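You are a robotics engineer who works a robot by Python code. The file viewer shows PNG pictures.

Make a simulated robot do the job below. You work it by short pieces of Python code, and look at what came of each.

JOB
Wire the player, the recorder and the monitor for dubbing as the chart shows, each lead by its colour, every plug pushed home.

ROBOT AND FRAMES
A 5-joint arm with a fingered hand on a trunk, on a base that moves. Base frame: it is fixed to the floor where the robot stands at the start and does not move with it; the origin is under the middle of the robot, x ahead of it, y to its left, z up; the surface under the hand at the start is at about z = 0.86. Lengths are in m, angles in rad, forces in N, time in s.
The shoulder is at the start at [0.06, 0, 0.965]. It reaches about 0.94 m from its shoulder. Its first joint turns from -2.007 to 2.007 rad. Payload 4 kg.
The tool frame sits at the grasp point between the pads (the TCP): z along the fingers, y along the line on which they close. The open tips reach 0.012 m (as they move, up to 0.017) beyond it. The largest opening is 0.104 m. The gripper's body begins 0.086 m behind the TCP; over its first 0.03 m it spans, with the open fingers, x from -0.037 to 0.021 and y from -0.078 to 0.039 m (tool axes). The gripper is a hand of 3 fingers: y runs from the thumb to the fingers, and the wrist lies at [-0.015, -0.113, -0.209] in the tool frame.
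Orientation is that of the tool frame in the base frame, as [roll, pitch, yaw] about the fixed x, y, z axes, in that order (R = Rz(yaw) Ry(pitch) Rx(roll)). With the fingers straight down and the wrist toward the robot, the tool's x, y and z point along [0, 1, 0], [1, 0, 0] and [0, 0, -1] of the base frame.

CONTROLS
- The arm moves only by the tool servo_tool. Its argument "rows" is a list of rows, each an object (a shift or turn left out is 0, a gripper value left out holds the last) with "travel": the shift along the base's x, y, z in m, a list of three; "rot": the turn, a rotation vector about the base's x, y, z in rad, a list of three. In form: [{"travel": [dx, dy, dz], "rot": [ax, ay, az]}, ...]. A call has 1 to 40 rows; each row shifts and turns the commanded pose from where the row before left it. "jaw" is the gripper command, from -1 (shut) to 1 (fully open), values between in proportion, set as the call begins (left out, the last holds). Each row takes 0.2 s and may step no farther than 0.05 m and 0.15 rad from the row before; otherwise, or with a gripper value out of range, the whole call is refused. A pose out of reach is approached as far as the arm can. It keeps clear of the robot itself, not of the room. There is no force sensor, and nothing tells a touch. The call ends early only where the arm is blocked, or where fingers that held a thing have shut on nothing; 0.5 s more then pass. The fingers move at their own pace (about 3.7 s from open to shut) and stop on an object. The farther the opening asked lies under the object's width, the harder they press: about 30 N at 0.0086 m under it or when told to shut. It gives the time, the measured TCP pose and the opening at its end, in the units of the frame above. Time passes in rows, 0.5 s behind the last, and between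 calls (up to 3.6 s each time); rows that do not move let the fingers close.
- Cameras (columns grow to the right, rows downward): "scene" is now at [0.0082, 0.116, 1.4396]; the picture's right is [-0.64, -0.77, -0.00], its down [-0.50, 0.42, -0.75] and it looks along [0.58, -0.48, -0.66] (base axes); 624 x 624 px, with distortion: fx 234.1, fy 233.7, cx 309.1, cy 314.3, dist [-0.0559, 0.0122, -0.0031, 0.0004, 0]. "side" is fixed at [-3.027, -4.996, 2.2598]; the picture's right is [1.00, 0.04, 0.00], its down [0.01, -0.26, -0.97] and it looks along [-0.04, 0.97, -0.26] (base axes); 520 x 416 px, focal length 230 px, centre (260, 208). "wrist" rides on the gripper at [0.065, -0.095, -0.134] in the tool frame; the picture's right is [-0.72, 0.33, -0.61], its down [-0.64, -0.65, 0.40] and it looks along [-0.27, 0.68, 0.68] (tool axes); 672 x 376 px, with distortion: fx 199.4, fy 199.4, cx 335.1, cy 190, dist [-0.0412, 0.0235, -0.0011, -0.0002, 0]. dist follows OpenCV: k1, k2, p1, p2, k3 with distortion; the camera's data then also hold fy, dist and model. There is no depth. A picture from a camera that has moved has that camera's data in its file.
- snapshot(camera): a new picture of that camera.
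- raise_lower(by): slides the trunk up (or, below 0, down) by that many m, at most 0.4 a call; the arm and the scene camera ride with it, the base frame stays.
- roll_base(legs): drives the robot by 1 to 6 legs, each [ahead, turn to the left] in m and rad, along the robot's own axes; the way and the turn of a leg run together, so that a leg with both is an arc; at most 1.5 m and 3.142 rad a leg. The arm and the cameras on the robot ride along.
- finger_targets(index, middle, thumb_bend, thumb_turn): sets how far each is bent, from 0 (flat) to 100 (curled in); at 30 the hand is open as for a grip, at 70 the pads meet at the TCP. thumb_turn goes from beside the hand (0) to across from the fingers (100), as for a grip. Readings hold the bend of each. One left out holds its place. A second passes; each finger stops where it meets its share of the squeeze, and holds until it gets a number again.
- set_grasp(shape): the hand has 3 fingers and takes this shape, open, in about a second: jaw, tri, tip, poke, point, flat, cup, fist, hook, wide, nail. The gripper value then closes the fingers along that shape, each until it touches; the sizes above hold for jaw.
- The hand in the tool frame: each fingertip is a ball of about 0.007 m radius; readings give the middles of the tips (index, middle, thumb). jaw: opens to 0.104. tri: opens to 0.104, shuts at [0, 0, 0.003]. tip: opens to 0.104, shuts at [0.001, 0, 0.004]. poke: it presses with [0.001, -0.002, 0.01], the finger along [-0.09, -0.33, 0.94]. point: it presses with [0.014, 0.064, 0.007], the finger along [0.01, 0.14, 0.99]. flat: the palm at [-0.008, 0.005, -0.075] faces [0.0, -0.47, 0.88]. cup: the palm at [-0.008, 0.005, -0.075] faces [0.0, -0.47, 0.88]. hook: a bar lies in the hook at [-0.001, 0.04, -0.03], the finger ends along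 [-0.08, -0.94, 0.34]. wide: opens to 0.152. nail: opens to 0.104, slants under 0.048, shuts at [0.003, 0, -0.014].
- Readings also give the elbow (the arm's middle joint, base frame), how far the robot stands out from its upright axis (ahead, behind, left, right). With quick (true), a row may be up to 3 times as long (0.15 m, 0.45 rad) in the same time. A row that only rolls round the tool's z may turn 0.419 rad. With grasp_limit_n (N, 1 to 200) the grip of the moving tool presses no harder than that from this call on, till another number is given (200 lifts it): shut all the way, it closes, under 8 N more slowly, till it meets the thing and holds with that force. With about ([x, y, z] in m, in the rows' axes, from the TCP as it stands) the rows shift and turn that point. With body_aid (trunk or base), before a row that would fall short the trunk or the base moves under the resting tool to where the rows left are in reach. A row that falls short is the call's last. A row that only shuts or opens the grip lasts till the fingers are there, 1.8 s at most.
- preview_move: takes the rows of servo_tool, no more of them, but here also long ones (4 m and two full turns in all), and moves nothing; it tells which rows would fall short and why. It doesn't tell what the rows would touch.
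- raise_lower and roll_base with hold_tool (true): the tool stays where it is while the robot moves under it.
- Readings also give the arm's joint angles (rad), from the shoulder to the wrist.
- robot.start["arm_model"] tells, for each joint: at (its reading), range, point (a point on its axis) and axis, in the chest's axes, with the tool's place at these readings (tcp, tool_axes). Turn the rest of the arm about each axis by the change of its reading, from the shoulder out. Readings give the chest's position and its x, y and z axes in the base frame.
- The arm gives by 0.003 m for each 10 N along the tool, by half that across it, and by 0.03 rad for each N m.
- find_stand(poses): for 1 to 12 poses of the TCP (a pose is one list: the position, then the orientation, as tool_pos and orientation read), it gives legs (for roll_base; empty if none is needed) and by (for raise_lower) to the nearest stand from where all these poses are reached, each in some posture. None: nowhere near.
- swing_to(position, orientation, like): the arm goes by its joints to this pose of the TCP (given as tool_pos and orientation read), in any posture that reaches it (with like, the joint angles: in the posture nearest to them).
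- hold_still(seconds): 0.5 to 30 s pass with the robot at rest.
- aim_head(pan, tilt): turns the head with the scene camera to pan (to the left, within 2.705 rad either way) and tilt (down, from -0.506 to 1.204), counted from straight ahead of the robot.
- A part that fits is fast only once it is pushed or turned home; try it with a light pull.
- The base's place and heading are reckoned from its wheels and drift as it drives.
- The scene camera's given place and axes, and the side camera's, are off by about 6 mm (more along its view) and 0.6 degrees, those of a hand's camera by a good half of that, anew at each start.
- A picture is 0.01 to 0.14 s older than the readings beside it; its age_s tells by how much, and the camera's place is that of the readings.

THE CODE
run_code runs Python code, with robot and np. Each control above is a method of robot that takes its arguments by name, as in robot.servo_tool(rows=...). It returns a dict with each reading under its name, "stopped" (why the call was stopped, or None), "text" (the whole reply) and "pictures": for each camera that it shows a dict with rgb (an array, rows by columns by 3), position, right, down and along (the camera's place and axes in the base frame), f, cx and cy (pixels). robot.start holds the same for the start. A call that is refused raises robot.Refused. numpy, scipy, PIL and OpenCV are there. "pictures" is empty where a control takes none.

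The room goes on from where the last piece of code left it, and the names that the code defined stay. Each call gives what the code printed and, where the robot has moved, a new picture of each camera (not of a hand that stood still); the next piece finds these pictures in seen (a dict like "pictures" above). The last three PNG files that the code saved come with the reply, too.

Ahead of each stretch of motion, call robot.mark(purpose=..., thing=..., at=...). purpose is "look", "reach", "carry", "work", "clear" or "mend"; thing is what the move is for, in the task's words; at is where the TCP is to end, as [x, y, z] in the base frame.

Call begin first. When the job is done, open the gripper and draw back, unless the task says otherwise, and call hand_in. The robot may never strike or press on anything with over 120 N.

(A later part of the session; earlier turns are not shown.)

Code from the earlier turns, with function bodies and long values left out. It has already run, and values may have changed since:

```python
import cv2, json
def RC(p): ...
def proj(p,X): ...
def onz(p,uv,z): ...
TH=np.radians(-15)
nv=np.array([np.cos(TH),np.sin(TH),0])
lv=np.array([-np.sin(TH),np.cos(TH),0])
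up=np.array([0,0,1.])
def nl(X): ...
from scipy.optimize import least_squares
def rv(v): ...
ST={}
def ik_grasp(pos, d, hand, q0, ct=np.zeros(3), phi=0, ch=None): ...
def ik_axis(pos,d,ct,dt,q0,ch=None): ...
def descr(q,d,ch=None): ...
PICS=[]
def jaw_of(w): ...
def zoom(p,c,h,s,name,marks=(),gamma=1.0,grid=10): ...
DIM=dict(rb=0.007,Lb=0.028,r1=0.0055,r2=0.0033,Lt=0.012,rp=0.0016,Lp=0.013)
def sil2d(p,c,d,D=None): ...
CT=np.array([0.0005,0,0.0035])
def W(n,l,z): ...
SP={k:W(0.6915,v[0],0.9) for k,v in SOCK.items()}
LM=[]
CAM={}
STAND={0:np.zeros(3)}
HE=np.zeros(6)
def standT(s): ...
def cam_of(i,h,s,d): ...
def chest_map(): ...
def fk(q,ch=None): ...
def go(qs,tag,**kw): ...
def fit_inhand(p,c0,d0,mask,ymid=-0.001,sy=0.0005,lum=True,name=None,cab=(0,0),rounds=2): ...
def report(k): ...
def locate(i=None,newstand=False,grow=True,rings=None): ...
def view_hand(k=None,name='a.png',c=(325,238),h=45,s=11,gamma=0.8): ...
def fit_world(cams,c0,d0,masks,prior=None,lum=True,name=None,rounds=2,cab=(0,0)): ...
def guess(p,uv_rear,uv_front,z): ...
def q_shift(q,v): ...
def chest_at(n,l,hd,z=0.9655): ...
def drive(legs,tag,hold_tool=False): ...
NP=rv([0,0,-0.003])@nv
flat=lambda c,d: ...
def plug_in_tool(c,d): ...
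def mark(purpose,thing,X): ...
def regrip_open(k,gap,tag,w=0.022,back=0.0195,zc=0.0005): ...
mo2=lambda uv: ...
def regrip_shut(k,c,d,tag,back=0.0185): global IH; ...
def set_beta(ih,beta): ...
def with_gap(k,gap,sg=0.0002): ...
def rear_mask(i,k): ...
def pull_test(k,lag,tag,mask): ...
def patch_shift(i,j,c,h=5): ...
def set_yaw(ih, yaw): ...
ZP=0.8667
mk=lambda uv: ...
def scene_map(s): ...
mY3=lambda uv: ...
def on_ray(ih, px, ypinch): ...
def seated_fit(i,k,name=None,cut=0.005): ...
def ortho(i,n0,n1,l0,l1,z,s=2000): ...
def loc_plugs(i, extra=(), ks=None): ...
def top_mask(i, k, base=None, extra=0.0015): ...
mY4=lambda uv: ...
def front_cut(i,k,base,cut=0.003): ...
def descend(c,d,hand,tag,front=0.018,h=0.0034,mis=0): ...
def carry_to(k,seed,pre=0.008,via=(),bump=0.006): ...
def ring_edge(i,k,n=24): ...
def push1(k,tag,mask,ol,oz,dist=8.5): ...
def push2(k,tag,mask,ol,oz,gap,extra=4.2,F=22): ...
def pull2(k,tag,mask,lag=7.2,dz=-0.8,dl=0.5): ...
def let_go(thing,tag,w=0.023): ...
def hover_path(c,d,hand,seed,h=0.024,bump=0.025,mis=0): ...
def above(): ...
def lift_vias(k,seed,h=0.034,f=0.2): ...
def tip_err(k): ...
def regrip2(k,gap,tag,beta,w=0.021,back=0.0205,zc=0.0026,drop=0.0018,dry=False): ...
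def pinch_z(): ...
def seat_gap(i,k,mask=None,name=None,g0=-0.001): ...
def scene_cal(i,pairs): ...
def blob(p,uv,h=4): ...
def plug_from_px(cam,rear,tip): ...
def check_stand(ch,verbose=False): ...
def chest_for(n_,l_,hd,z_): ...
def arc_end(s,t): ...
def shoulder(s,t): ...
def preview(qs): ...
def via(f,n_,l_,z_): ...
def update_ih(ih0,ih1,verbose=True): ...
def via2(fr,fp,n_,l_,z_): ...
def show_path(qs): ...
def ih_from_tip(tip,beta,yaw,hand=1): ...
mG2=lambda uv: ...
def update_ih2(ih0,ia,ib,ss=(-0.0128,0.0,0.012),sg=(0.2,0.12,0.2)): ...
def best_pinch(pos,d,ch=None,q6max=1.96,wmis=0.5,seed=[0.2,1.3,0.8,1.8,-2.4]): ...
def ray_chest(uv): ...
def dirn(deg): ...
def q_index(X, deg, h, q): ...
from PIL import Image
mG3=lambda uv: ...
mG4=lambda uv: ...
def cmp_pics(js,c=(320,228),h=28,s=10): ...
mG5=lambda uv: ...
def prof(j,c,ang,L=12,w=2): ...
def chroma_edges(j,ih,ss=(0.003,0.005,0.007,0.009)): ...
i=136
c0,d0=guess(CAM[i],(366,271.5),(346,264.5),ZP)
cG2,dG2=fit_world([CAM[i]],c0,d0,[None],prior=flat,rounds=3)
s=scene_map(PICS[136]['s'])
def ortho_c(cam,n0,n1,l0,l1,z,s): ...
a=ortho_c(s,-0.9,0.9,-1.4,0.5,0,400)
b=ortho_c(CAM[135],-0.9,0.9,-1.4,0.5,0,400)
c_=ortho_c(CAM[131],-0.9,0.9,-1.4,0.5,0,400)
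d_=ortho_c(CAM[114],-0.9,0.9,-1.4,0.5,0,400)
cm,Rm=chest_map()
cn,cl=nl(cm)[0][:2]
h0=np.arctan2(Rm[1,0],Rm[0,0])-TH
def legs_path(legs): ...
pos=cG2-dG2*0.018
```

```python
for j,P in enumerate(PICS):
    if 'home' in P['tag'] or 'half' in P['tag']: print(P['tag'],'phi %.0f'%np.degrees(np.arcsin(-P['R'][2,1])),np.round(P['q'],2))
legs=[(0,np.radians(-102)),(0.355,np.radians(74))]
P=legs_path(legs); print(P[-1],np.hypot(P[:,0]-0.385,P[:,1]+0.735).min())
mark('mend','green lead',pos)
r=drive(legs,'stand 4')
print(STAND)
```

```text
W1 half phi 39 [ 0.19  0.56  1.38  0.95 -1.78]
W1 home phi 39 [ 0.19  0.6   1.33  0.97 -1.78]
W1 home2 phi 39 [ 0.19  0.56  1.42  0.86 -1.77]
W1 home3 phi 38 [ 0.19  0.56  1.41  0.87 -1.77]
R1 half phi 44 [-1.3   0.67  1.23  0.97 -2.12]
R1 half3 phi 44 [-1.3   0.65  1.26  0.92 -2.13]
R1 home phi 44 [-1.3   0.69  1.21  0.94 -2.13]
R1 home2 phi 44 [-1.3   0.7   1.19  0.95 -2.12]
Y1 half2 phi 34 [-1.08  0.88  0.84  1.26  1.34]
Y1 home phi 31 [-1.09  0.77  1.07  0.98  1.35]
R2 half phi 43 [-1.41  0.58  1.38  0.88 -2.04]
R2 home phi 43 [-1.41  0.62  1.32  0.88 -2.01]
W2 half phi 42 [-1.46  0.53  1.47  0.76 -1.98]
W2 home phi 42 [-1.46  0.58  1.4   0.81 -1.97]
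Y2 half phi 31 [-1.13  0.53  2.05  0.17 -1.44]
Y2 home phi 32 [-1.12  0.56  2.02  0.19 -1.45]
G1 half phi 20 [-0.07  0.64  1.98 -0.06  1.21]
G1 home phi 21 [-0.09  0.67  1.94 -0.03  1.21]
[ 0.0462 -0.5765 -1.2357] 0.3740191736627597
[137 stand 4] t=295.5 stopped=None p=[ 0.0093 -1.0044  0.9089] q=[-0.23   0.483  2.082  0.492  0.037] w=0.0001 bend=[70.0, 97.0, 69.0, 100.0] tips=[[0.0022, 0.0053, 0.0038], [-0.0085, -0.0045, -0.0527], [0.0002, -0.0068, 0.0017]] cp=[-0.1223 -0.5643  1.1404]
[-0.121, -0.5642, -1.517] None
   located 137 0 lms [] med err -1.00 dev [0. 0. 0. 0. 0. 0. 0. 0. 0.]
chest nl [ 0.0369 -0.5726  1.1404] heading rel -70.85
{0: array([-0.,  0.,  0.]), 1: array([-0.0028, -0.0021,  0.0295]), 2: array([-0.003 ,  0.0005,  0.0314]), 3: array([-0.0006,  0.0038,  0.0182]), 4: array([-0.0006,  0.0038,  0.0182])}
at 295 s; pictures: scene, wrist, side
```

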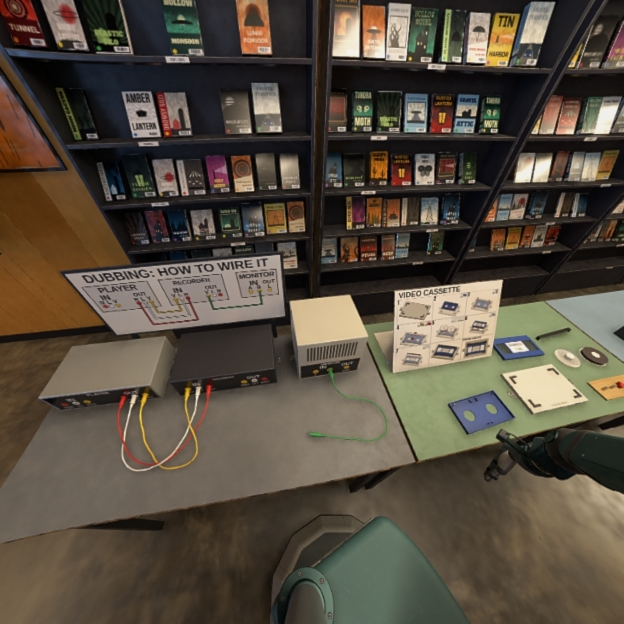

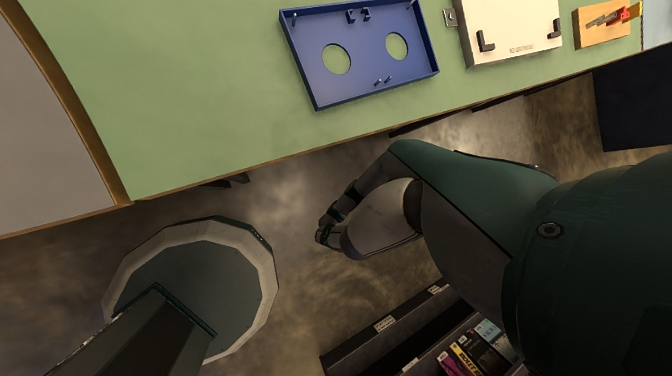

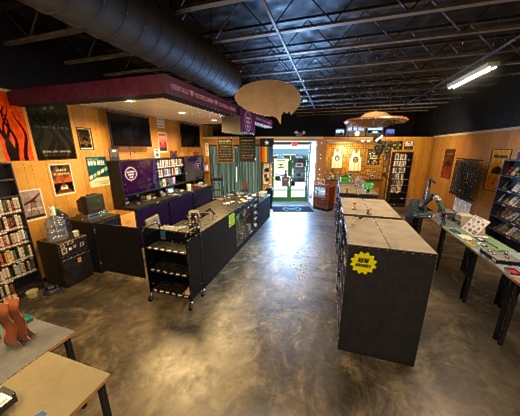

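```python
i=137; s=scene_map(PICS[i]['s'])
pts=[SP[k] for k in ('pIR','pIL','pIV','oV','oL','oR','mA','mO')]+[cG2,cG2-dG2*0.028,W(0.3775,-0.804,0.8607)]
U=proj(s,pts); print(np.round(U,1))
zoom(s,(325,410),100,6,'a.png',marks=U,gamma=0.7,grid=20)
zoom(s,(80,400),35,10,'b.png',marks=U,gamma=0.7,grid=10)
print(nl(onz(CAM[131],[(210.5,319)],0.8607)),nl(onz(CAM[135],[(226,234.5)],0.8607)))
zoom(CAM[137],(120,200),40,8,'c.png',marks=proj(CAM[137],[W(0.3775,-0.804,0.8607)]),gamma=0.7)
```

```text
[[ 67.2 402.5]
 [ 78.3 400.9]
 [ 89.2 399.4]
 [243.7 376.9]
 [253.9 375.3]
 [263.9 373.8]
 [314.3 365.8]
 [344.5 360.8]
 [310.  426.6]
 [319.2 427.5]
 [413.4 451. ]]
a.png origin 225 310 scale 6
b.png origin 45 365 scale 10
[[ 0.3777 -0.8049  0.8607]] [[ 0.3776 -0.8046  0.8607]]
c.png origin 80 160 scale 8
at 295 s; pictures: a.png, b.png, c.png
```

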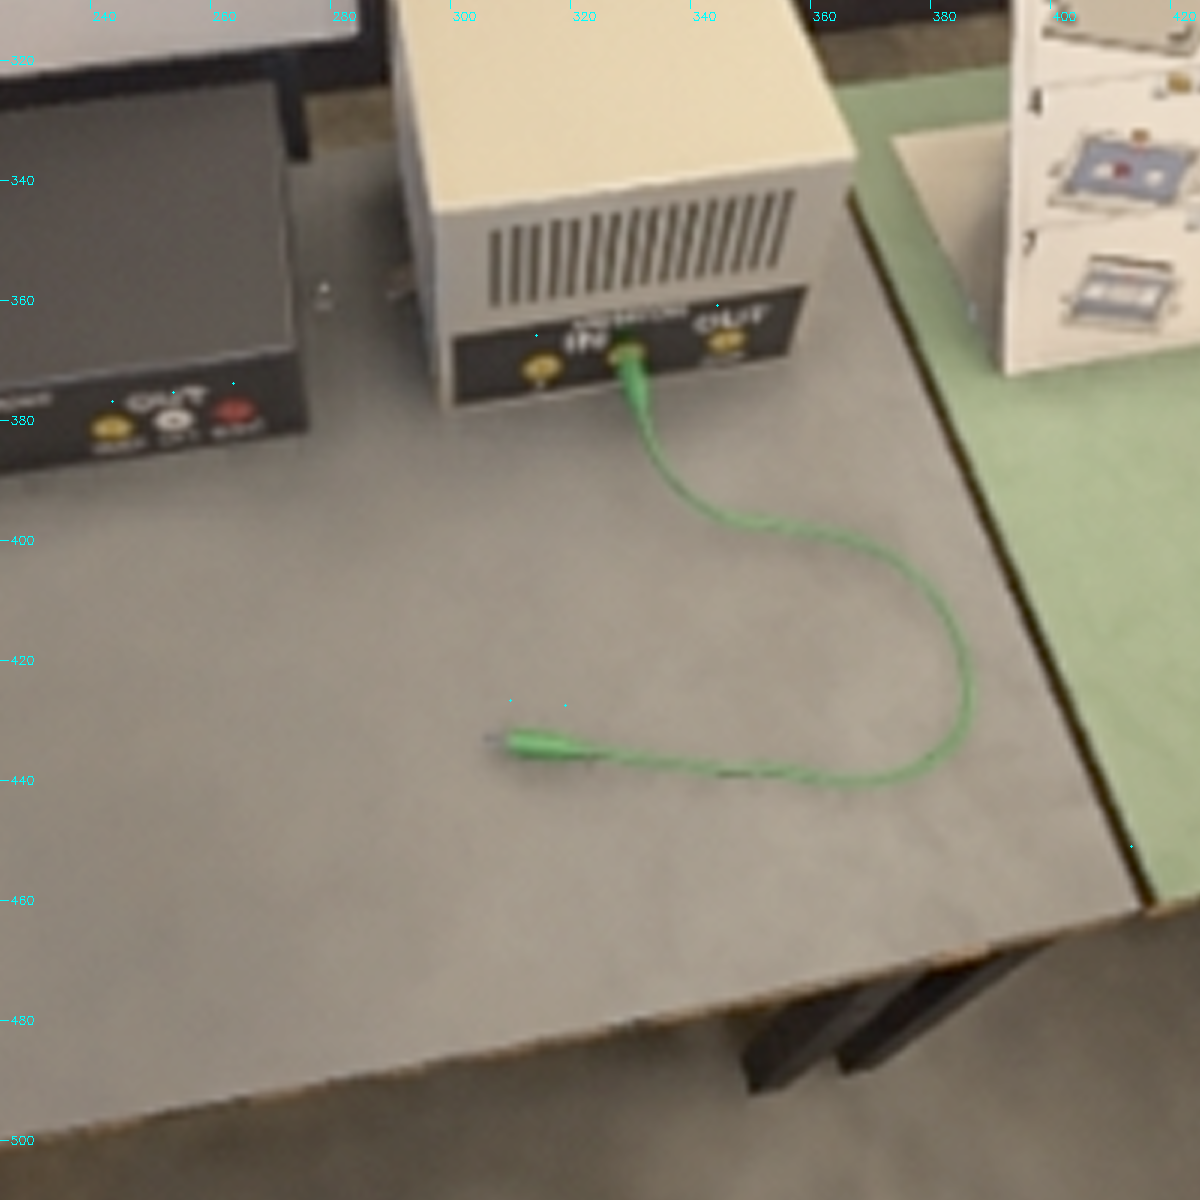

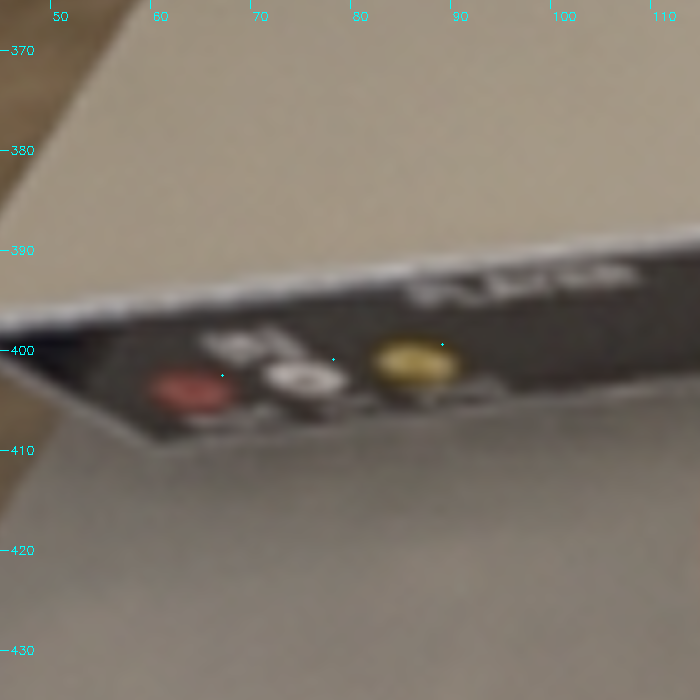

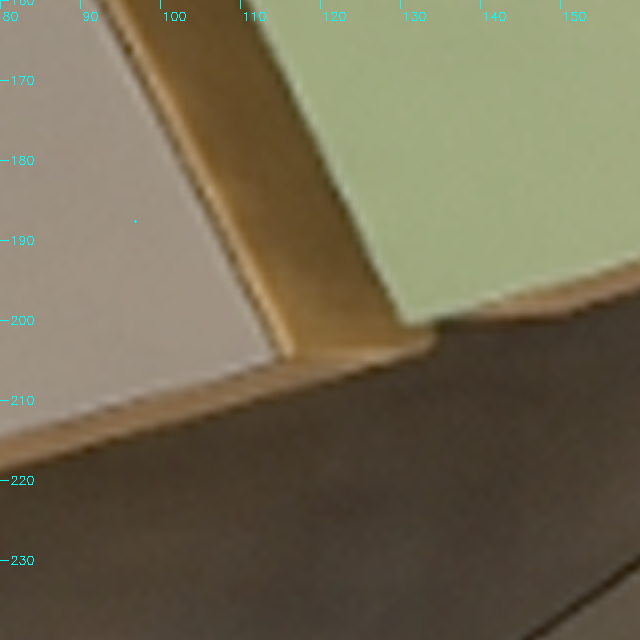

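```python
def scam(i,st,x):
    s=PICS[i]['s']; M,t=standT(st); R0=RC(s); q=dict(s); R1=rv(x[3:])@R0
    q['position']=M@(s['position']+R0.T@x[:3])+t
    for k,v in zip(('right','down','along'),R1): q[k]=M@v
    return q
s6,s7,s5=PICS[136]['s'],PICS[137]['s'],PICS[135]['s']
U5=proj(scam(135,STAND[3],np.zeros(6)),[SP[k] for k in ('pIR','pIV','oV','oR','mA','mO')])
A=[(135,SP[k],blob(s5,blob(s5,u,5),5 if k[0]!='p' else 4)) for k,u in zip(('pIR','pIV','oV','oR','mA','mO'),U5)]+[(136,cG2-dG2*0.014,np.array([505.8,507.4]))]
print([np.round(a[2],1) for a in A],np.round(U5,1))
corner=W(0.3777,-0.8047,0.8607)
B=[(SP['pIR'],(64.3,404.2)),(SP['pIL'],(75.5,402.9)),(SP['pIV'],(86.5,401.4)),(SP['oV'],blob(s7,(243.5,381))),(SP['oL'],(253.7,379.8)),(SP['oR'],blob(s7,(264,378))),(SP['mA'],blob(s7,(315.3,371))),(SP['mO'],blob(s7,(346,366.7))),(cG2-dG2*0.014,(314,433.7)),(corner,(414.7,461.5))]
def f_(x):
    st=STAND[3]+x[6:]
    return np.concatenate([(proj(scam(j,STAND[3],x[:6]),X)[0]-u)/0.3 for j,X,u in A]+[(proj(scam(137,st,x[:6]),X)[0]-u)/0.3 for X,u in B]+[(proj(cam_of(137,HE,st,np.zeros(6)),corner)[0]-(114.3,205))/1.5,x[:3]/0.006,x[3:6]/0.012])
sol=least_squares(f_,np.zeros(9),x_scale=1e-3,loss='soft_l1'); print(np.round(sol.x*1e3,1),np.round(sol.fun,1))
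STAND[4]=STAND[3]+sol.x[6:]; SCX=sol.x[:6].copy()
# drop landmarks born in the unlocated picture
print(len(LM),[j for j in range(len(LM)) if LM[j]['ref']==137] if isinstance(LM,list) else [j for j in LM if LM[j]['ref']==137])
locate(137,grow=False); cm,Rm=chest_map(); print(nl(cm),np.degrees(np.arctan2(Rm[1,0],Rm[0,0])-TH))
qs,qg=hover_path(cG2,dG2,1,[-1.4,0.55,2.4,-0.55,0.5],h=0.022,bump=0.02)
for q in qs: print(np.round(nl(fk(q)[0])[0],3),np.round(q,2))
```

```text
[array([258.8, 362.4]), array([276.5, 367.6]), array([426. , 409.5]), array([448.7, 415.7]), array([510.1, 432. ]), array([551.1, 442.8]), array([505.8, 507.4])] [[261.  360.1]
 [278.6 365.1]
 [427.8 405.5]
 [450.5 411.4]
 [511.8 427. ]
 [552.9 437.5]]
[ 1.9 -2.   3.4 -8.1 -4.3  9.1  5.  -2.  12.2] [-0.1  0.  -0.2  0.   0.1  0.1  0.3 -0.   0.1 -0.3  0.7  0.2 -2.8 -0.6
 -0.1 -0.4 -0.  -0.7  0.3 -0.3 -0.9  0.4  0.2  0.6 -0.6  0.3 -0.6  0.7
 -0.3  0.4  1.5  1.8  1.6 -2.3 -0.4 -1.3  0.3 -0.3  0.6 -0.7 -0.4  0.8]
1123 []
   located 137 0 lms [] med err -1.00 dev [0. 0. 0. 0. 0. 0.]
[[ 0.0493 -0.5727  1.1404]] -70.14795793518132
q=[-1.354  0.548  2.447 -0.57   0.525] beta=19.2 phi=0.0 cam=[ 0.4106 -0.4991  1.0208]
clear mm: {'table': (38, 'i1', 15)} rows 15
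[ 0.302 -0.957  0.909] [-0.23  0.49  2.08  0.49  0.03]
[ 0.31  -0.94   0.911] [-0.27  0.45  2.13  0.45  0.05]
[ 0.32  -0.919  0.913] [-0.32  0.41  2.2   0.4   0.08]
[ 0.332 -0.893  0.916] [-0.38  0.37  2.26  0.33  0.11]
[ 0.345 -0.865  0.919] [-0.46  0.32  2.33  0.27  0.14]
[ 0.36  -0.833  0.921] [-0.55  0.28  2.4   0.19  0.18]
[ 0.375 -0.8    0.922] [-0.65  0.25  2.45  0.12  0.22]
[ 0.391 -0.766  0.922] [-0.75  0.23  2.5   0.04  0.26]
[ 0.408 -0.732  0.921] [-0.86  0.23  2.53 -0.04  0.3 ]
[ 0.424 -0.698  0.919] [-0.96  0.25  2.54 -0.13  0.34]
[ 0.439 -0.665  0.915] [-1.06  0.27  2.55 -0.21  0.38]
[ 0.454 -0.633  0.911] [-1.14  0.31  2.54 -0.29  0.42]
[ 0.467 -0.605  0.906] [-1.21  0.36  2.52 -0.36  0.45]
[ 0.479 -0.58   0.902] [-1.27  0.4   2.5  -0.42  0.48]
[ 0.489 -0.559  0.898] [-1.32  0.44  2.48 -0.47  0.51]
[ 0.497 -0.542  0.895] [-1.35  0.47  2.46 -0.51  0.52]
at 295 s; pictures: none, as the robot has not moved
```

```python
pv=preview(qs)
assert 'every row is in reach' in pv['text']
mark('reach','green lead',fk(qg)[0])
r=go(qs,'G2 hover2',jaw=jaw_of(0.021),grasp_limit_n=8)
i=len(PICS)-1
locate(i,newstand=True); print(STAND[4])
zoom(CAM[i],(322,240),55,9,'a.png',marks=sil2d(CAM[i],cG2,dG2)[0],gamma=0.8)
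```

```text
every row is in reach
fingertips at the last pose, as now bent (base frame): [[0.322, -0.664, 0.892], [0.299, -0.683, 0.942], [0.311, -0.659, 0.893]]
[138 G2 hover2] t=299.0 stopped=None p=[ 0.3155 -0.6628  0.8944] q=[-1.356  0.469  2.457 -0.501  0.527] w=0.0225 bend=[60.0, 93.0, 61.0, 100.0] tips=[[0.0001, 0.0192, 0.0035], [-0.0095, -0.0034, -0.0468], [-0.0003, -0.0181, 0.0031]] cp=[-0.122  -0.5644  1.1404]
   located 138 97 lms ['oV', 'oL', 'oR', 'mA'] med err 0.16 dev [ 0.95  0.31 -0.07 -0.34  0.12  2.18]
   pose err mm (n,l,z) [ 0.98 -0.08 -0.46] mrad [ 3.4  2.5 -1.9]
   located 138 101 lms ['oV', 'oL', 'oR', 'mA'] med err 0.15 dev [ 0.05 -0.08 -0.1   0.42 -1.12  1.12  0.04 -0.93 -0.96]
[0.0045 0.0009 0.0295]
a.png origin 267 185 scale 9
at 299 s; pictures: scene, wrist, side, a.png
```

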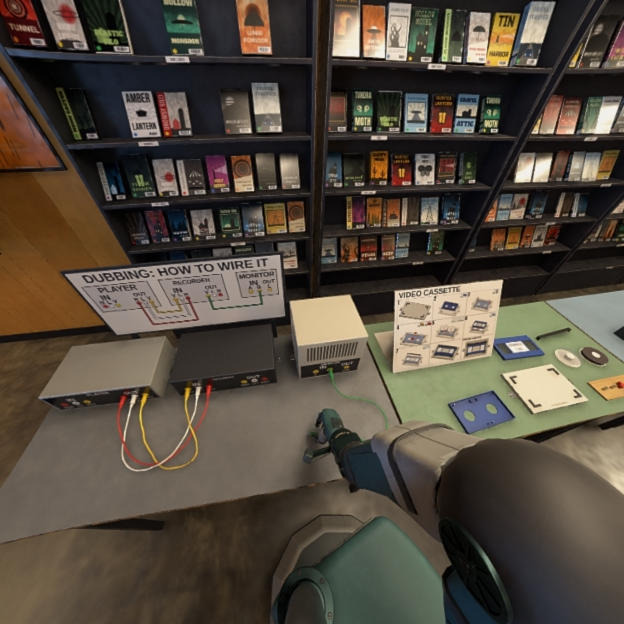

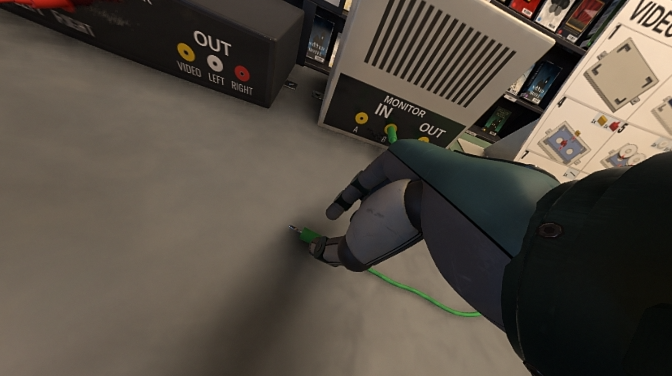

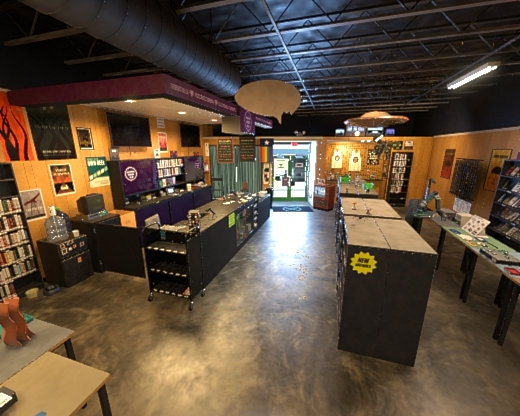

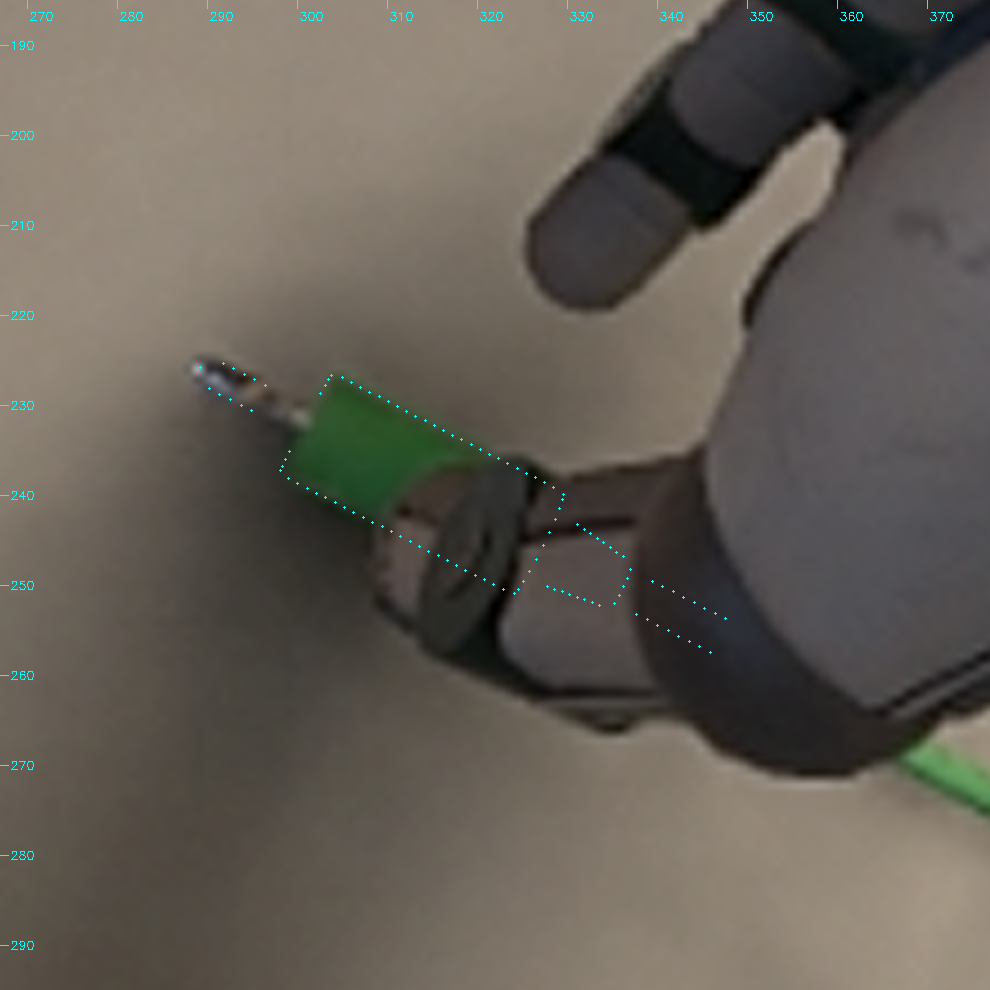

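```python
r=descend(cG2,dG2,1,'G2 down3',front=0.018,h=0.0024)
i=len(PICS)-1
print(patch_shift(138,i,(340,205)),patch_shift(138,i,(328,216),4),patch_shift(138,i,(322,258),4),patch_shift(138,i,(327,238),4))
zoom(CAM[i],(322,232),45,11,'a.png',marks=sil2d(CAM[i],cG2,dG2)[0],gamma=0.7)
```

```text
q=[-1.357  0.551  2.445 -0.571  0.528] beta=19.3 phi=-0.0 cam=[ 0.411  -0.4997  1.0202]
clear mm: {'table': (15, 'i1', 4)} rows 4
[139 G2 down3] t=300.1 stopped=None p=[ 0.3141 -0.6639  0.874 ] q=[-1.356  0.546  2.45  -0.578  0.525] w=0.0225 bend=[60.0, 93.0, 61.0, 100.0] tips=[[0.0001, 0.0192, 0.0035], [-0.0095, -0.0034, -0.0468], [-0.0003, -0.0181, 0.0031]] cp=[-0.1219 -0.5644  1.1404]
   located 139 107 lms ['oV', 'oL', 'oR', 'mA', 'mO'] med err 0.20 dev [ 0.17 -0.52  1.52 -0.55 -0.02 -0.21]
   pose err mm (n,l,z) [-0.15 -0.51  1.32] mrad [-1.2 -3.8 -0.4]
plug in tool: pinch [-0.74 -0.53  7.01] front 18.5 beta 19.4 yaw -0.0 tips above axis 3.72
[ 0.1  -0.09] [ 3.46 -3.12] [-0.18  0.39] [-0.16 -0.67]
a.png origin 277 187 scale 11
at 300 s; pictures: scene, wrist, side, a.png
```

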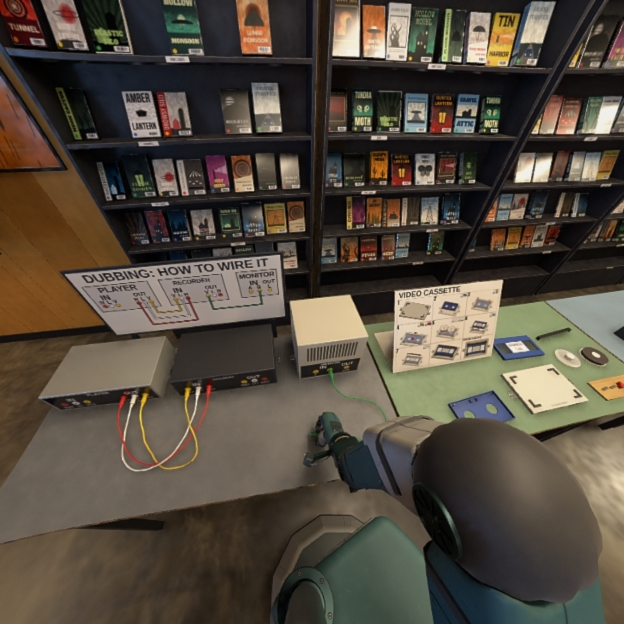

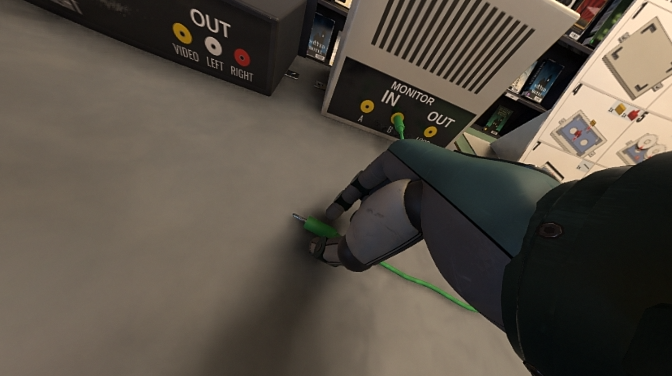

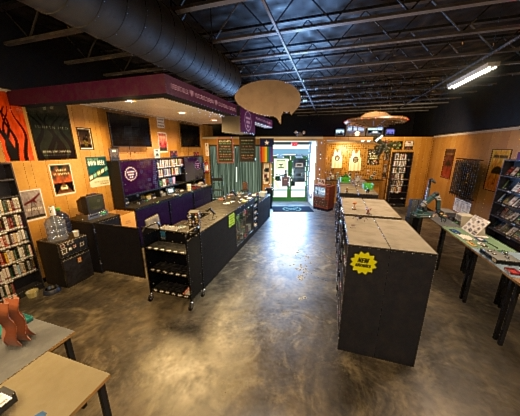

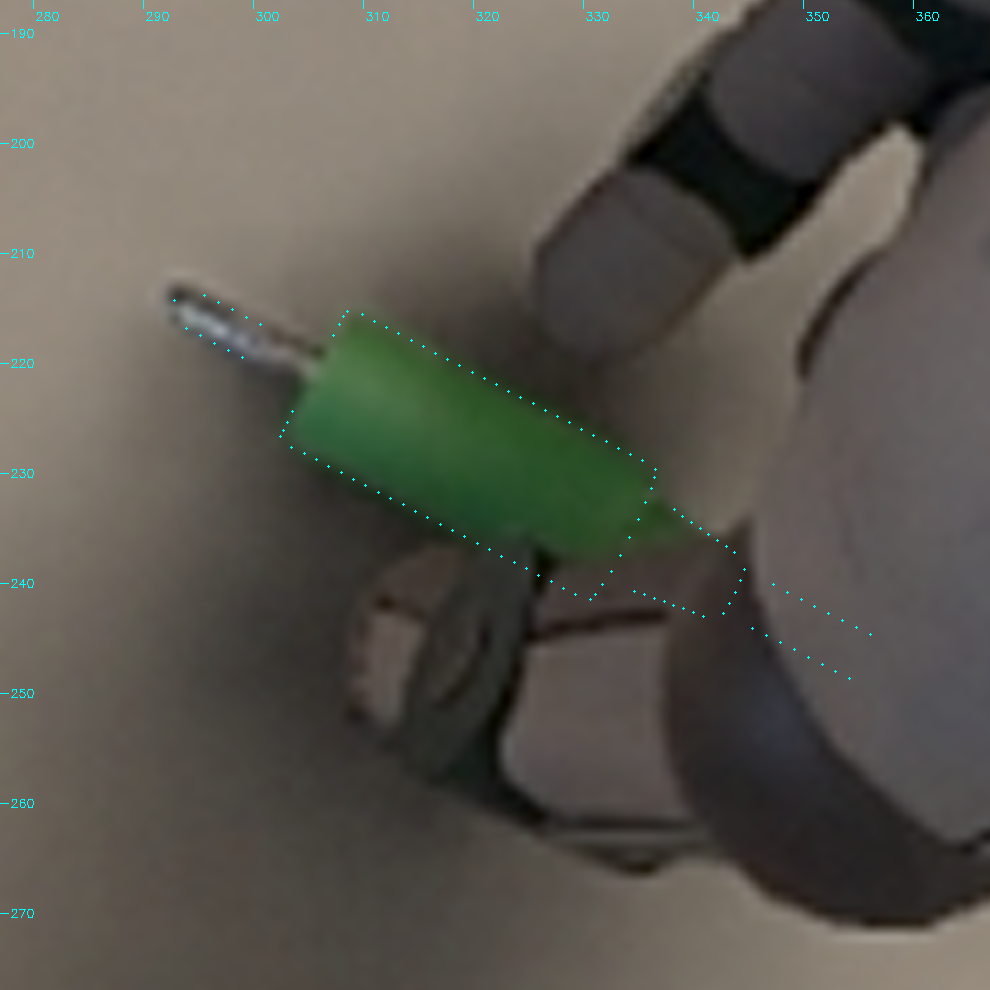

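```python
q0=ST['qc']; q1=q_shift(q0,-up*0.0012+ST['RR'][:,1]*0.0004)
r=go([q0,q1]+[q1]*4,'G2 shut3',jaw=-1,grasp_limit_n=8)
i=len(PICS)-1
plug_in_tool(cG2,dG2)
zoom(CAM[i],(322,232),45,11,'a.png',marks=sil2d(CAM[i],cG2,dG2)[0],gamma=0.6)
cmp_pics((116,130,i))
```

```text
[140 G2 shut3] t=301.6 stopped=None p=[ 0.3144 -0.6639  0.8731] q=[-1.356  0.548  2.449 -0.578  0.525] w=0.0034 bend=[67.0, 95.0, 67.0, 100.0] tips=[[0.001, 0.0081, 0.0045], [-0.009, -0.0043, -0.0505], [0.0, -0.0127, 0.003]] cp=[-0.1222 -0.5644  1.1403]
   located 140 110 lms ['oV', 'oL', 'oR', 'mA', 'mO'] med err 0.18 dev [ 0.21 -0.55  1.58 -0.67  0.09 -0.19]
   pose err mm (n,l,z) [-0.44  0.19  0.63] mrad [0.4 0.4 0. ]
plug in tool: pinch [-0.55 -0.45  6.47] front 18.5 beta 19.4 yaw -0.0 tips above axis 3.15
a.png origin 277 187 scale 11
/tmp/t_.bmp origin 292 200 scale 10
/tmp/t_.bmp origin 292 200 scale 10
/tmp/t_.bmp origin 292 200 scale 10
at 302 s; pictures: scene, wrist, side, a.png, cmp.png
```

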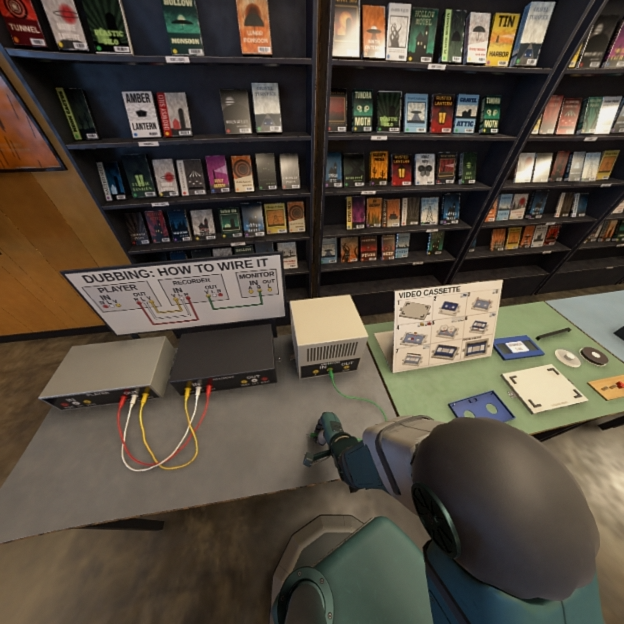

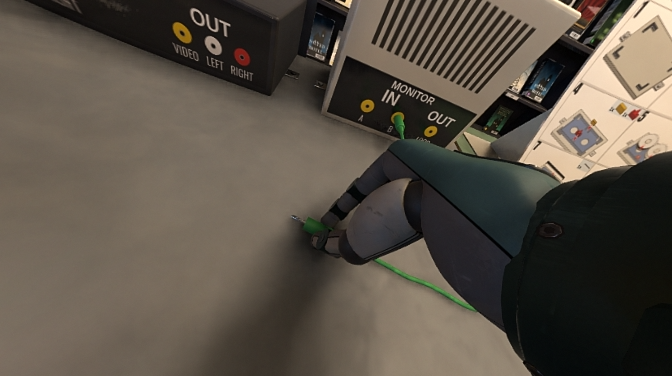

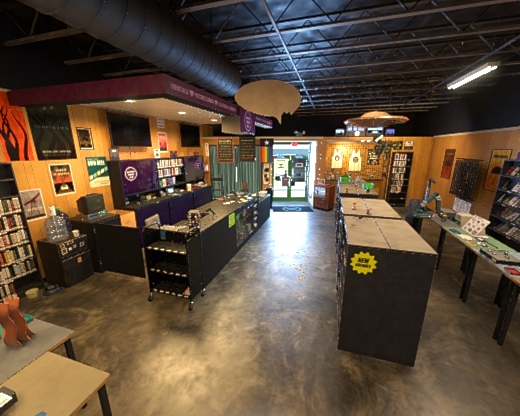

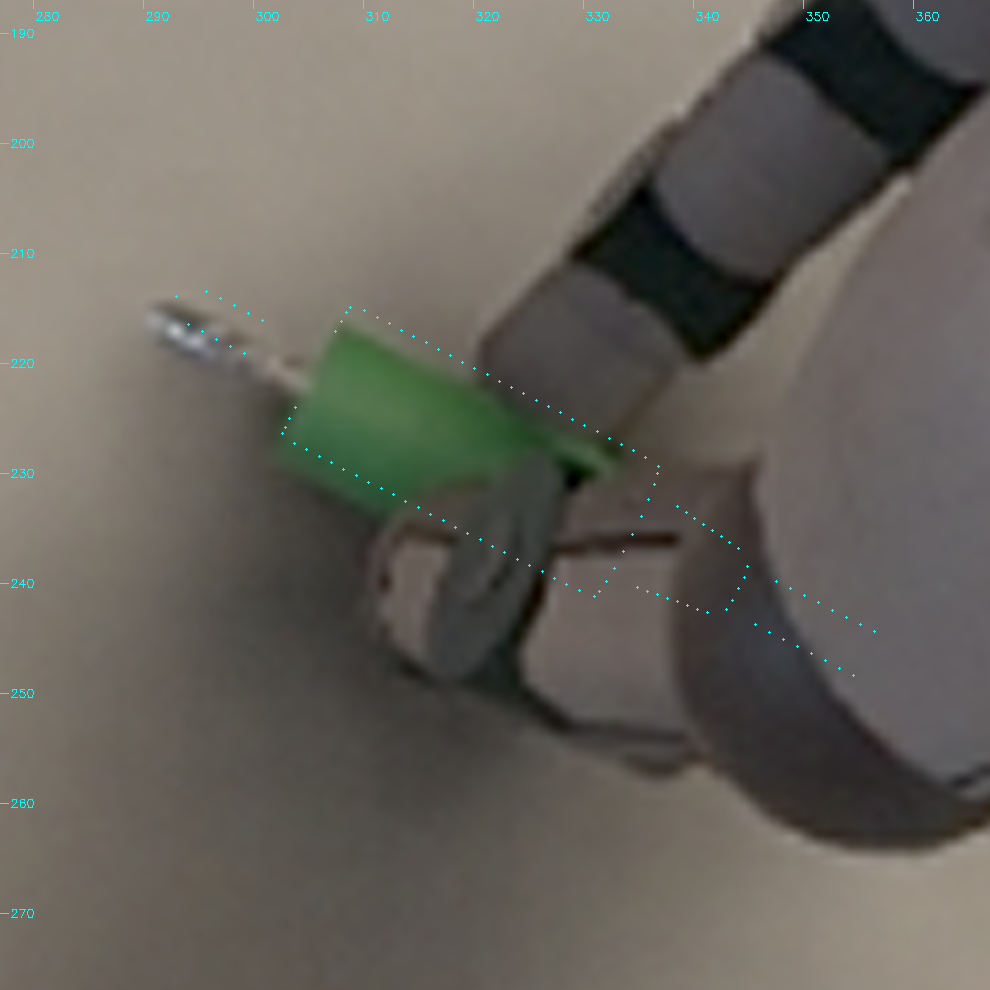

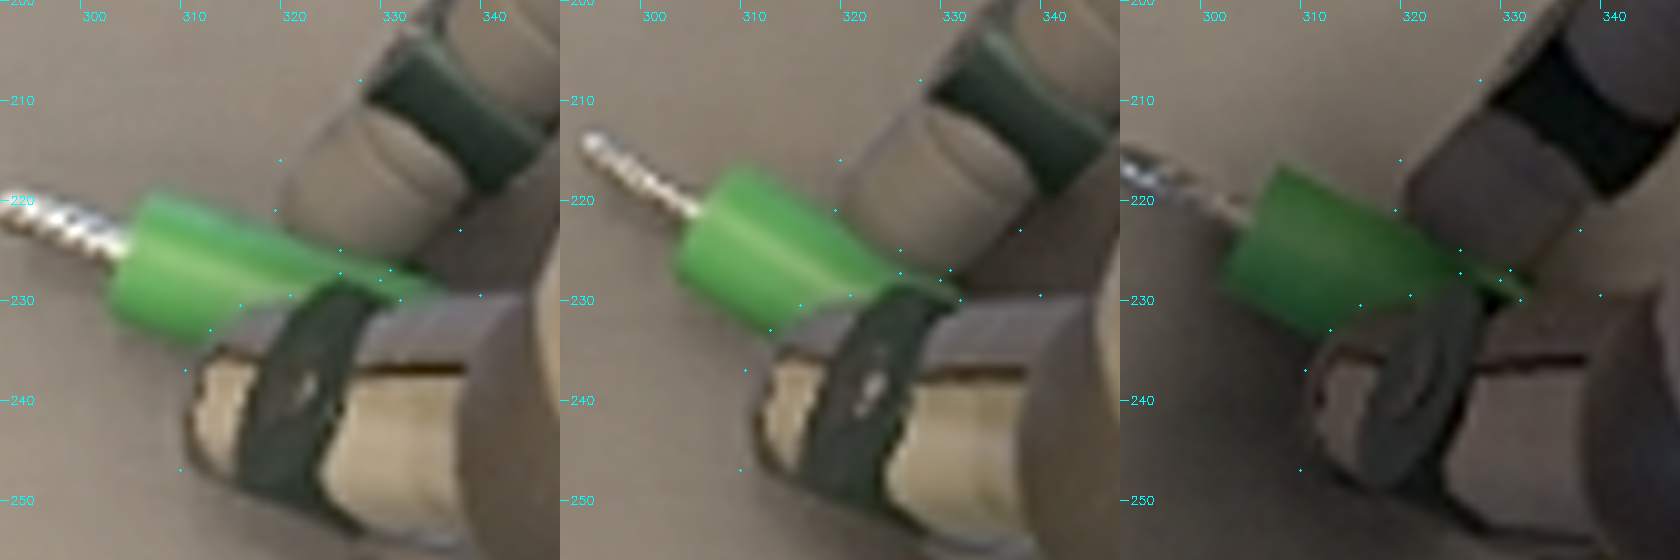

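```python
i=140
for dy in (-0.0015,-0.002,-0.0025):
    c,d=fit_world([CAM[i]],cG2+ST['RR'][:,1]*dy+dG2*0.0004,dG2,[mG3],prior=flat,rounds=3,name='f1.png'); ihA=plug_in_tool(c,d); chroma_edges(i,ihA)
    if dy==-0.002: IH0=ihA
IH=IH0; f140=fit_inhand(PICS[i]['w'],IH0[0],IH0[1],mG3,ymid=-0.0023,sy=0.00005,rounds=3)
view_hand(None,'a.png',c=(318,228),h=36,s=13,gamma=0.6)
tip_t=IH[0]+IH[1]*DIM['Lp']; seed=np.array([-1.68,0.8,1.57,0.47,2.24])
q0=ST['qc']; qa,e=ik_axis(SP['oV']-NP*0.021,NP,tip_t,IH[1],seed); print(e,descr(qa,NP),nl(fk(qa)[0]))
V=[q_shift(q0,up*0.003),q_shift(q0,up*0.010),via2(0.2,0.2,0.512,-0.495,0.897),via2(0.6,0.58,0.56,-0.40,0.906)]
qs=carry_to('oV',seed,via=V,pre=0.008)
show_path(qs); pv=preview(qs)
```

```text
plug front nl [ 0.5005 -0.5228  0.8667] tip [ 0.504  -0.5104  0.8667] yaw 74.5 pitch -0.0 sd 1.36
plug in tool: pinch [-0.56 -2.34  6.45] front 18.5 beta 19.4 yaw -0.5 tips above axis 3.15
chroma edges 140 [[-6.9, 6.58, -0.16], [-6.83, 6.58, -0.12], [-6.9, 6.79, -0.05], [-7.05, 6.78, -0.14]]
plug front nl [ 0.5006 -0.5228  0.8667] tip [ 0.5039 -0.5104  0.8667] yaw 75.0 pitch 0.0 sd 1.36
plug in tool: pinch [-0.58 -2.12  6.45] front 18.5 beta 19.4 yaw -1.0 tips above axis 3.15
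chroma edges 140 [[-6.83, 6.64, -0.1], [-6.74, 6.67, -0.04], [-6.78, 6.89, 0.05], [-6.92, 6.89, -0.02]]
plug front nl [ 0.5006 -0.5228  0.8667] tip [ 0.504  -0.5104  0.8667] yaw 74.6 pitch 0.0 sd 1.35
plug in tool: pinch [-0.57 -2.28  6.45] front 18.5 beta 19.4 yaw -0.6 tips above axis 3.15
chroma edges 140 [[-6.88, 6.59, -0.14], [-6.81, 6.6, -0.1], [-6.87, 6.81, -0.03], [-7.02, 6.8, -0.11]]
in hand: pinch pt mm [-0.51 -2.3   6.26] front 18.5 d [ 0.9442 -0.0179  0.3289] beta 19.2 yaw -1.0 tip mm [29.06 -2.86 16.56] tip px [291.7669 215.7433] sd 1.35 sig [0.06 0.03 0.04 0.38 0.08]
a.png origin 282 192 scale 13
1.8384849198582742e-11 q=[-1.673  0.792  1.593  0.47   2.262] beta=19.4 phi=46.2 cam=[ 0.6553 -0.3794  1.0744] [[ 0.6369 -0.3381  0.9036]]
q=[-1.664  0.82   1.538  0.499  2.252] beta=19.4 phi=46.0 cam=[ 0.6683 -0.3789  1.0745]
clear mm: {'rec': (31, 't0', 18), 'table': (16, 'i1', 0)} rows 18
[ 0.497 -0.543  0.873] hd   75 pitch   0 phi  -0 tipz 0.867 [-1.36  0.55  2.45 -0.58  0.53]
[ 0.497 -0.543  0.876] hd   75 pitch   0 phi  -0 tipz 0.870 [-1.36  0.54  2.45 -0.57  0.53]
[ 0.499 -0.538  0.888] hd   74 pitch   1 phi   1 tipz 0.882 [-1.36  0.5   2.45 -0.52  0.56]
[ 0.504 -0.52   0.893] hd   70 pitch   4 phi   5 tipz 0.890 [-1.4   0.49  2.41 -0.44  0.7 ]
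[ 0.511 -0.498  0.897] hd   64 pitch   8 phi  10 tipz 0.895 [-1.44  0.49  2.37 -0.35  0.85]
[ 0.518 -0.48   0.899] hd   60 pitch  10 phi  14 tipz 0.899 [-1.47  0.5   2.32 -0.29  0.98]
[ 0.525 -0.462  0.901] hd   55 pitch  11 phi  18 tipz 0.903 [-1.5   0.51  2.27 -0.22  1.1 ]
[ 0.533 -0.443  0.903] hd   49 pitch  12 phi  22 tipz 0.905 [-1.53  0.52  2.22 -0.15  1.23]
[ 0.542 -0.426  0.905] hd   44 pitch  12 phi  26 tipz 0.907 [-1.56  0.54  2.16 -0.09  1.36]
[ 0.552 -0.41   0.906] hd   38 pitch  12 phi  30 tipz 0.908 [-1.58  0.57  2.1  -0.02  1.48]
[ 0.563 -0.397  0.906] hd   33 pitch  11 phi  33 tipz 0.908 [-1.6   0.59  2.04  0.05  1.6 ]
[ 0.576 -0.384  0.906] hd   26 pitch  10 phi  37 tipz 0.908 [-1.62  0.62  1.97  0.13  1.74]
[ 0.59  -0.371  0.905] hd   18 pitch   7 phi  41 tipz 0.906 [-1.64  0.66  1.88  0.21  1.89]
[ 0.605 -0.359  0.905] hd   11 pitch   5 phi  43 tipz 0.904 [-1.65  0.7   1.79  0.3   2.03]
[ 0.618 -0.349  0.904] hd    5 pitch   2 phi  45 tipz 0.902 [-1.66  0.74  1.7   0.38  2.15]
[ 0.63  -0.342  0.904] hd    1 pitch   1 phi  46 tipz 0.901 [-1.67  0.77  1.63  0.44  2.24]
[ 0.639 -0.338  0.904] hd   -0 pitch  -0 phi  46 tipz 0.901 [-1.67  0.8   1.58  0.47  2.26]
[ 0.645 -0.337  0.904] hd   -0 pitch  -0 phi  46 tipz 0.901 [-1.67  0.81  1.56  0.49  2.26]
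[ 0.65  -0.338  0.904] hd   -0 pitch   0 phi  46 tipz 0.901 [-1.66  0.82  1.54  0.5   2.25]
every row is in reach
fingertips at the last pose, as now bent (base frame): [[0.522, -0.515, 0.894], [0.488, -0.532, 0.937], [0.525, -0.501, 0.909]]
at 302 s; pictures: scene, wrist, side, f1.png, a.png
```

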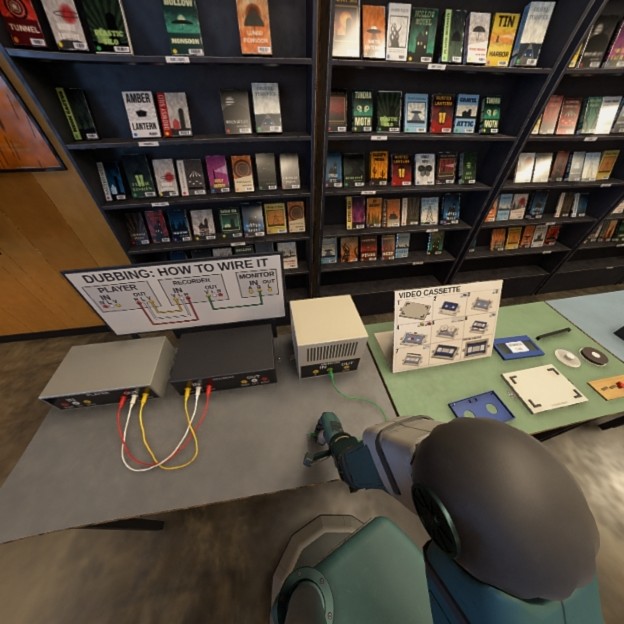

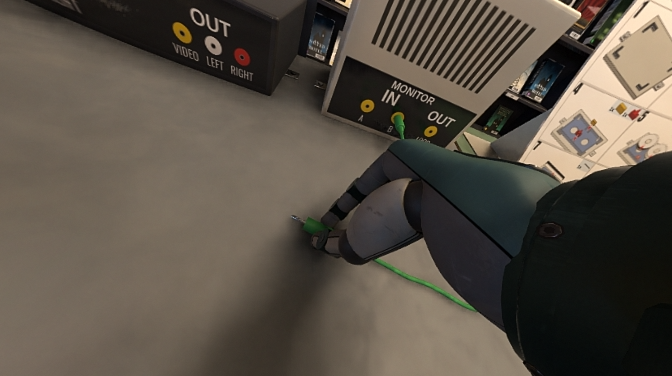

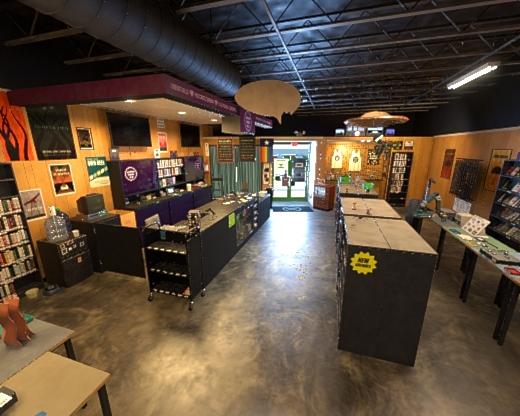

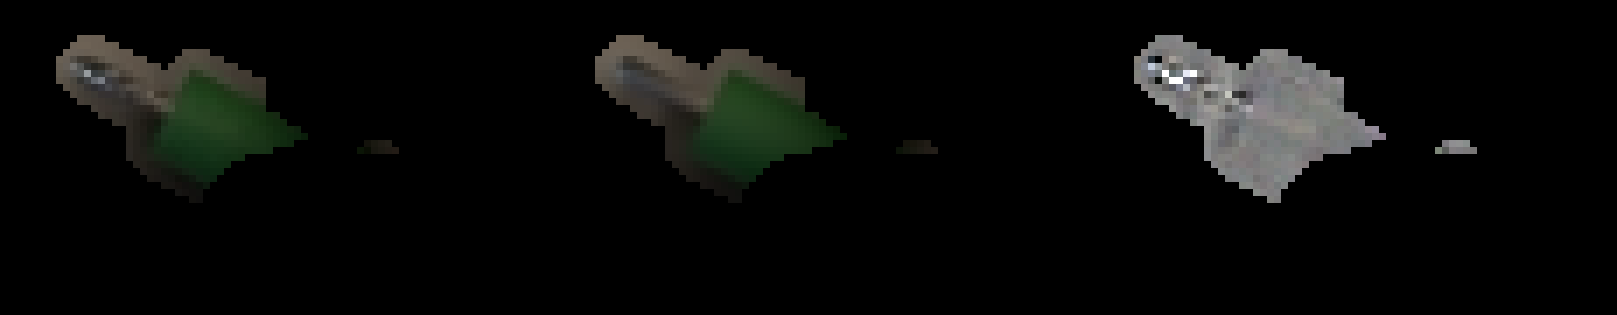

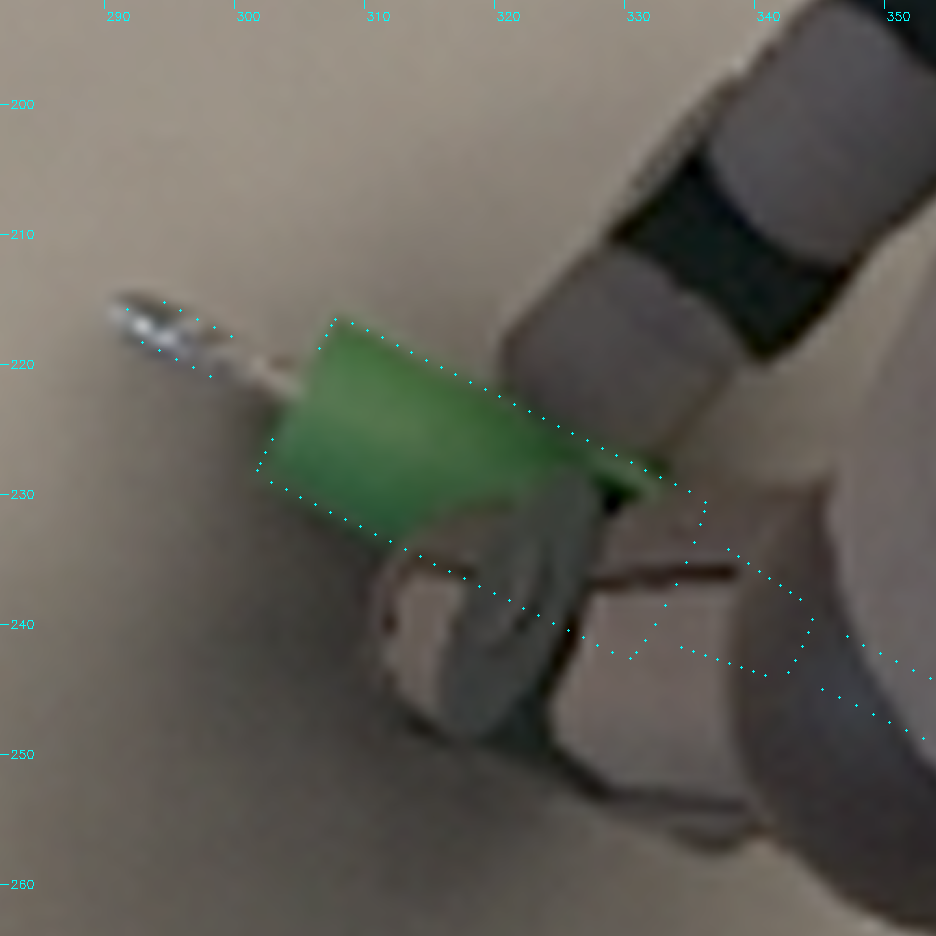

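```python
qs=qs[:2]+[q_shift(q0,up*0.008)]+qs[2:]
mark('carry','green lead',fk(qs[-1])[0])
r=go(qs,'G2 pre2')
i=len(PICS)-1
ym=float(ST['tips'][0,1]+ST['tips'][2,1])/2; print(ym)
report('oV')
view_hand('oV','a.png',c=(308,224),h=42,s=12,gamma=0.7)
```

```text
[141 G2 pre2] t=305.7 stopped=None p=[ 0.5207 -0.5115  0.9021] q=[-1.663  0.822  1.538  0.497  2.25 ] w=0.0041 bend=[67.0, 99.0, 67.0, 100.0] tips=[[0.0013, 0.009, 0.0044], [-0.0084, -0.0027, -0.0555], [0.0, -0.0127, 0.003]] cp=[-0.1219 -0.5645  1.1404]
   located 141 7 lms ['oV', 'oL', 'oR'] med err 0.13 dev [-0.31 -1.01  0.35  1.23 -0.34  0.54]
   pose err mm (n,l,z) [-0.06 -0.17 -1.77] mrad [-1.   1.7  2. ]
-0.00185
tip rel oV: n -8.07 l -0.11 z -1.82 mm; yaw 0.1 pitch -0.1 deg
a.png origin 266 182 scale 12
at 306 s; pictures: scene, wrist, side, a.png
```

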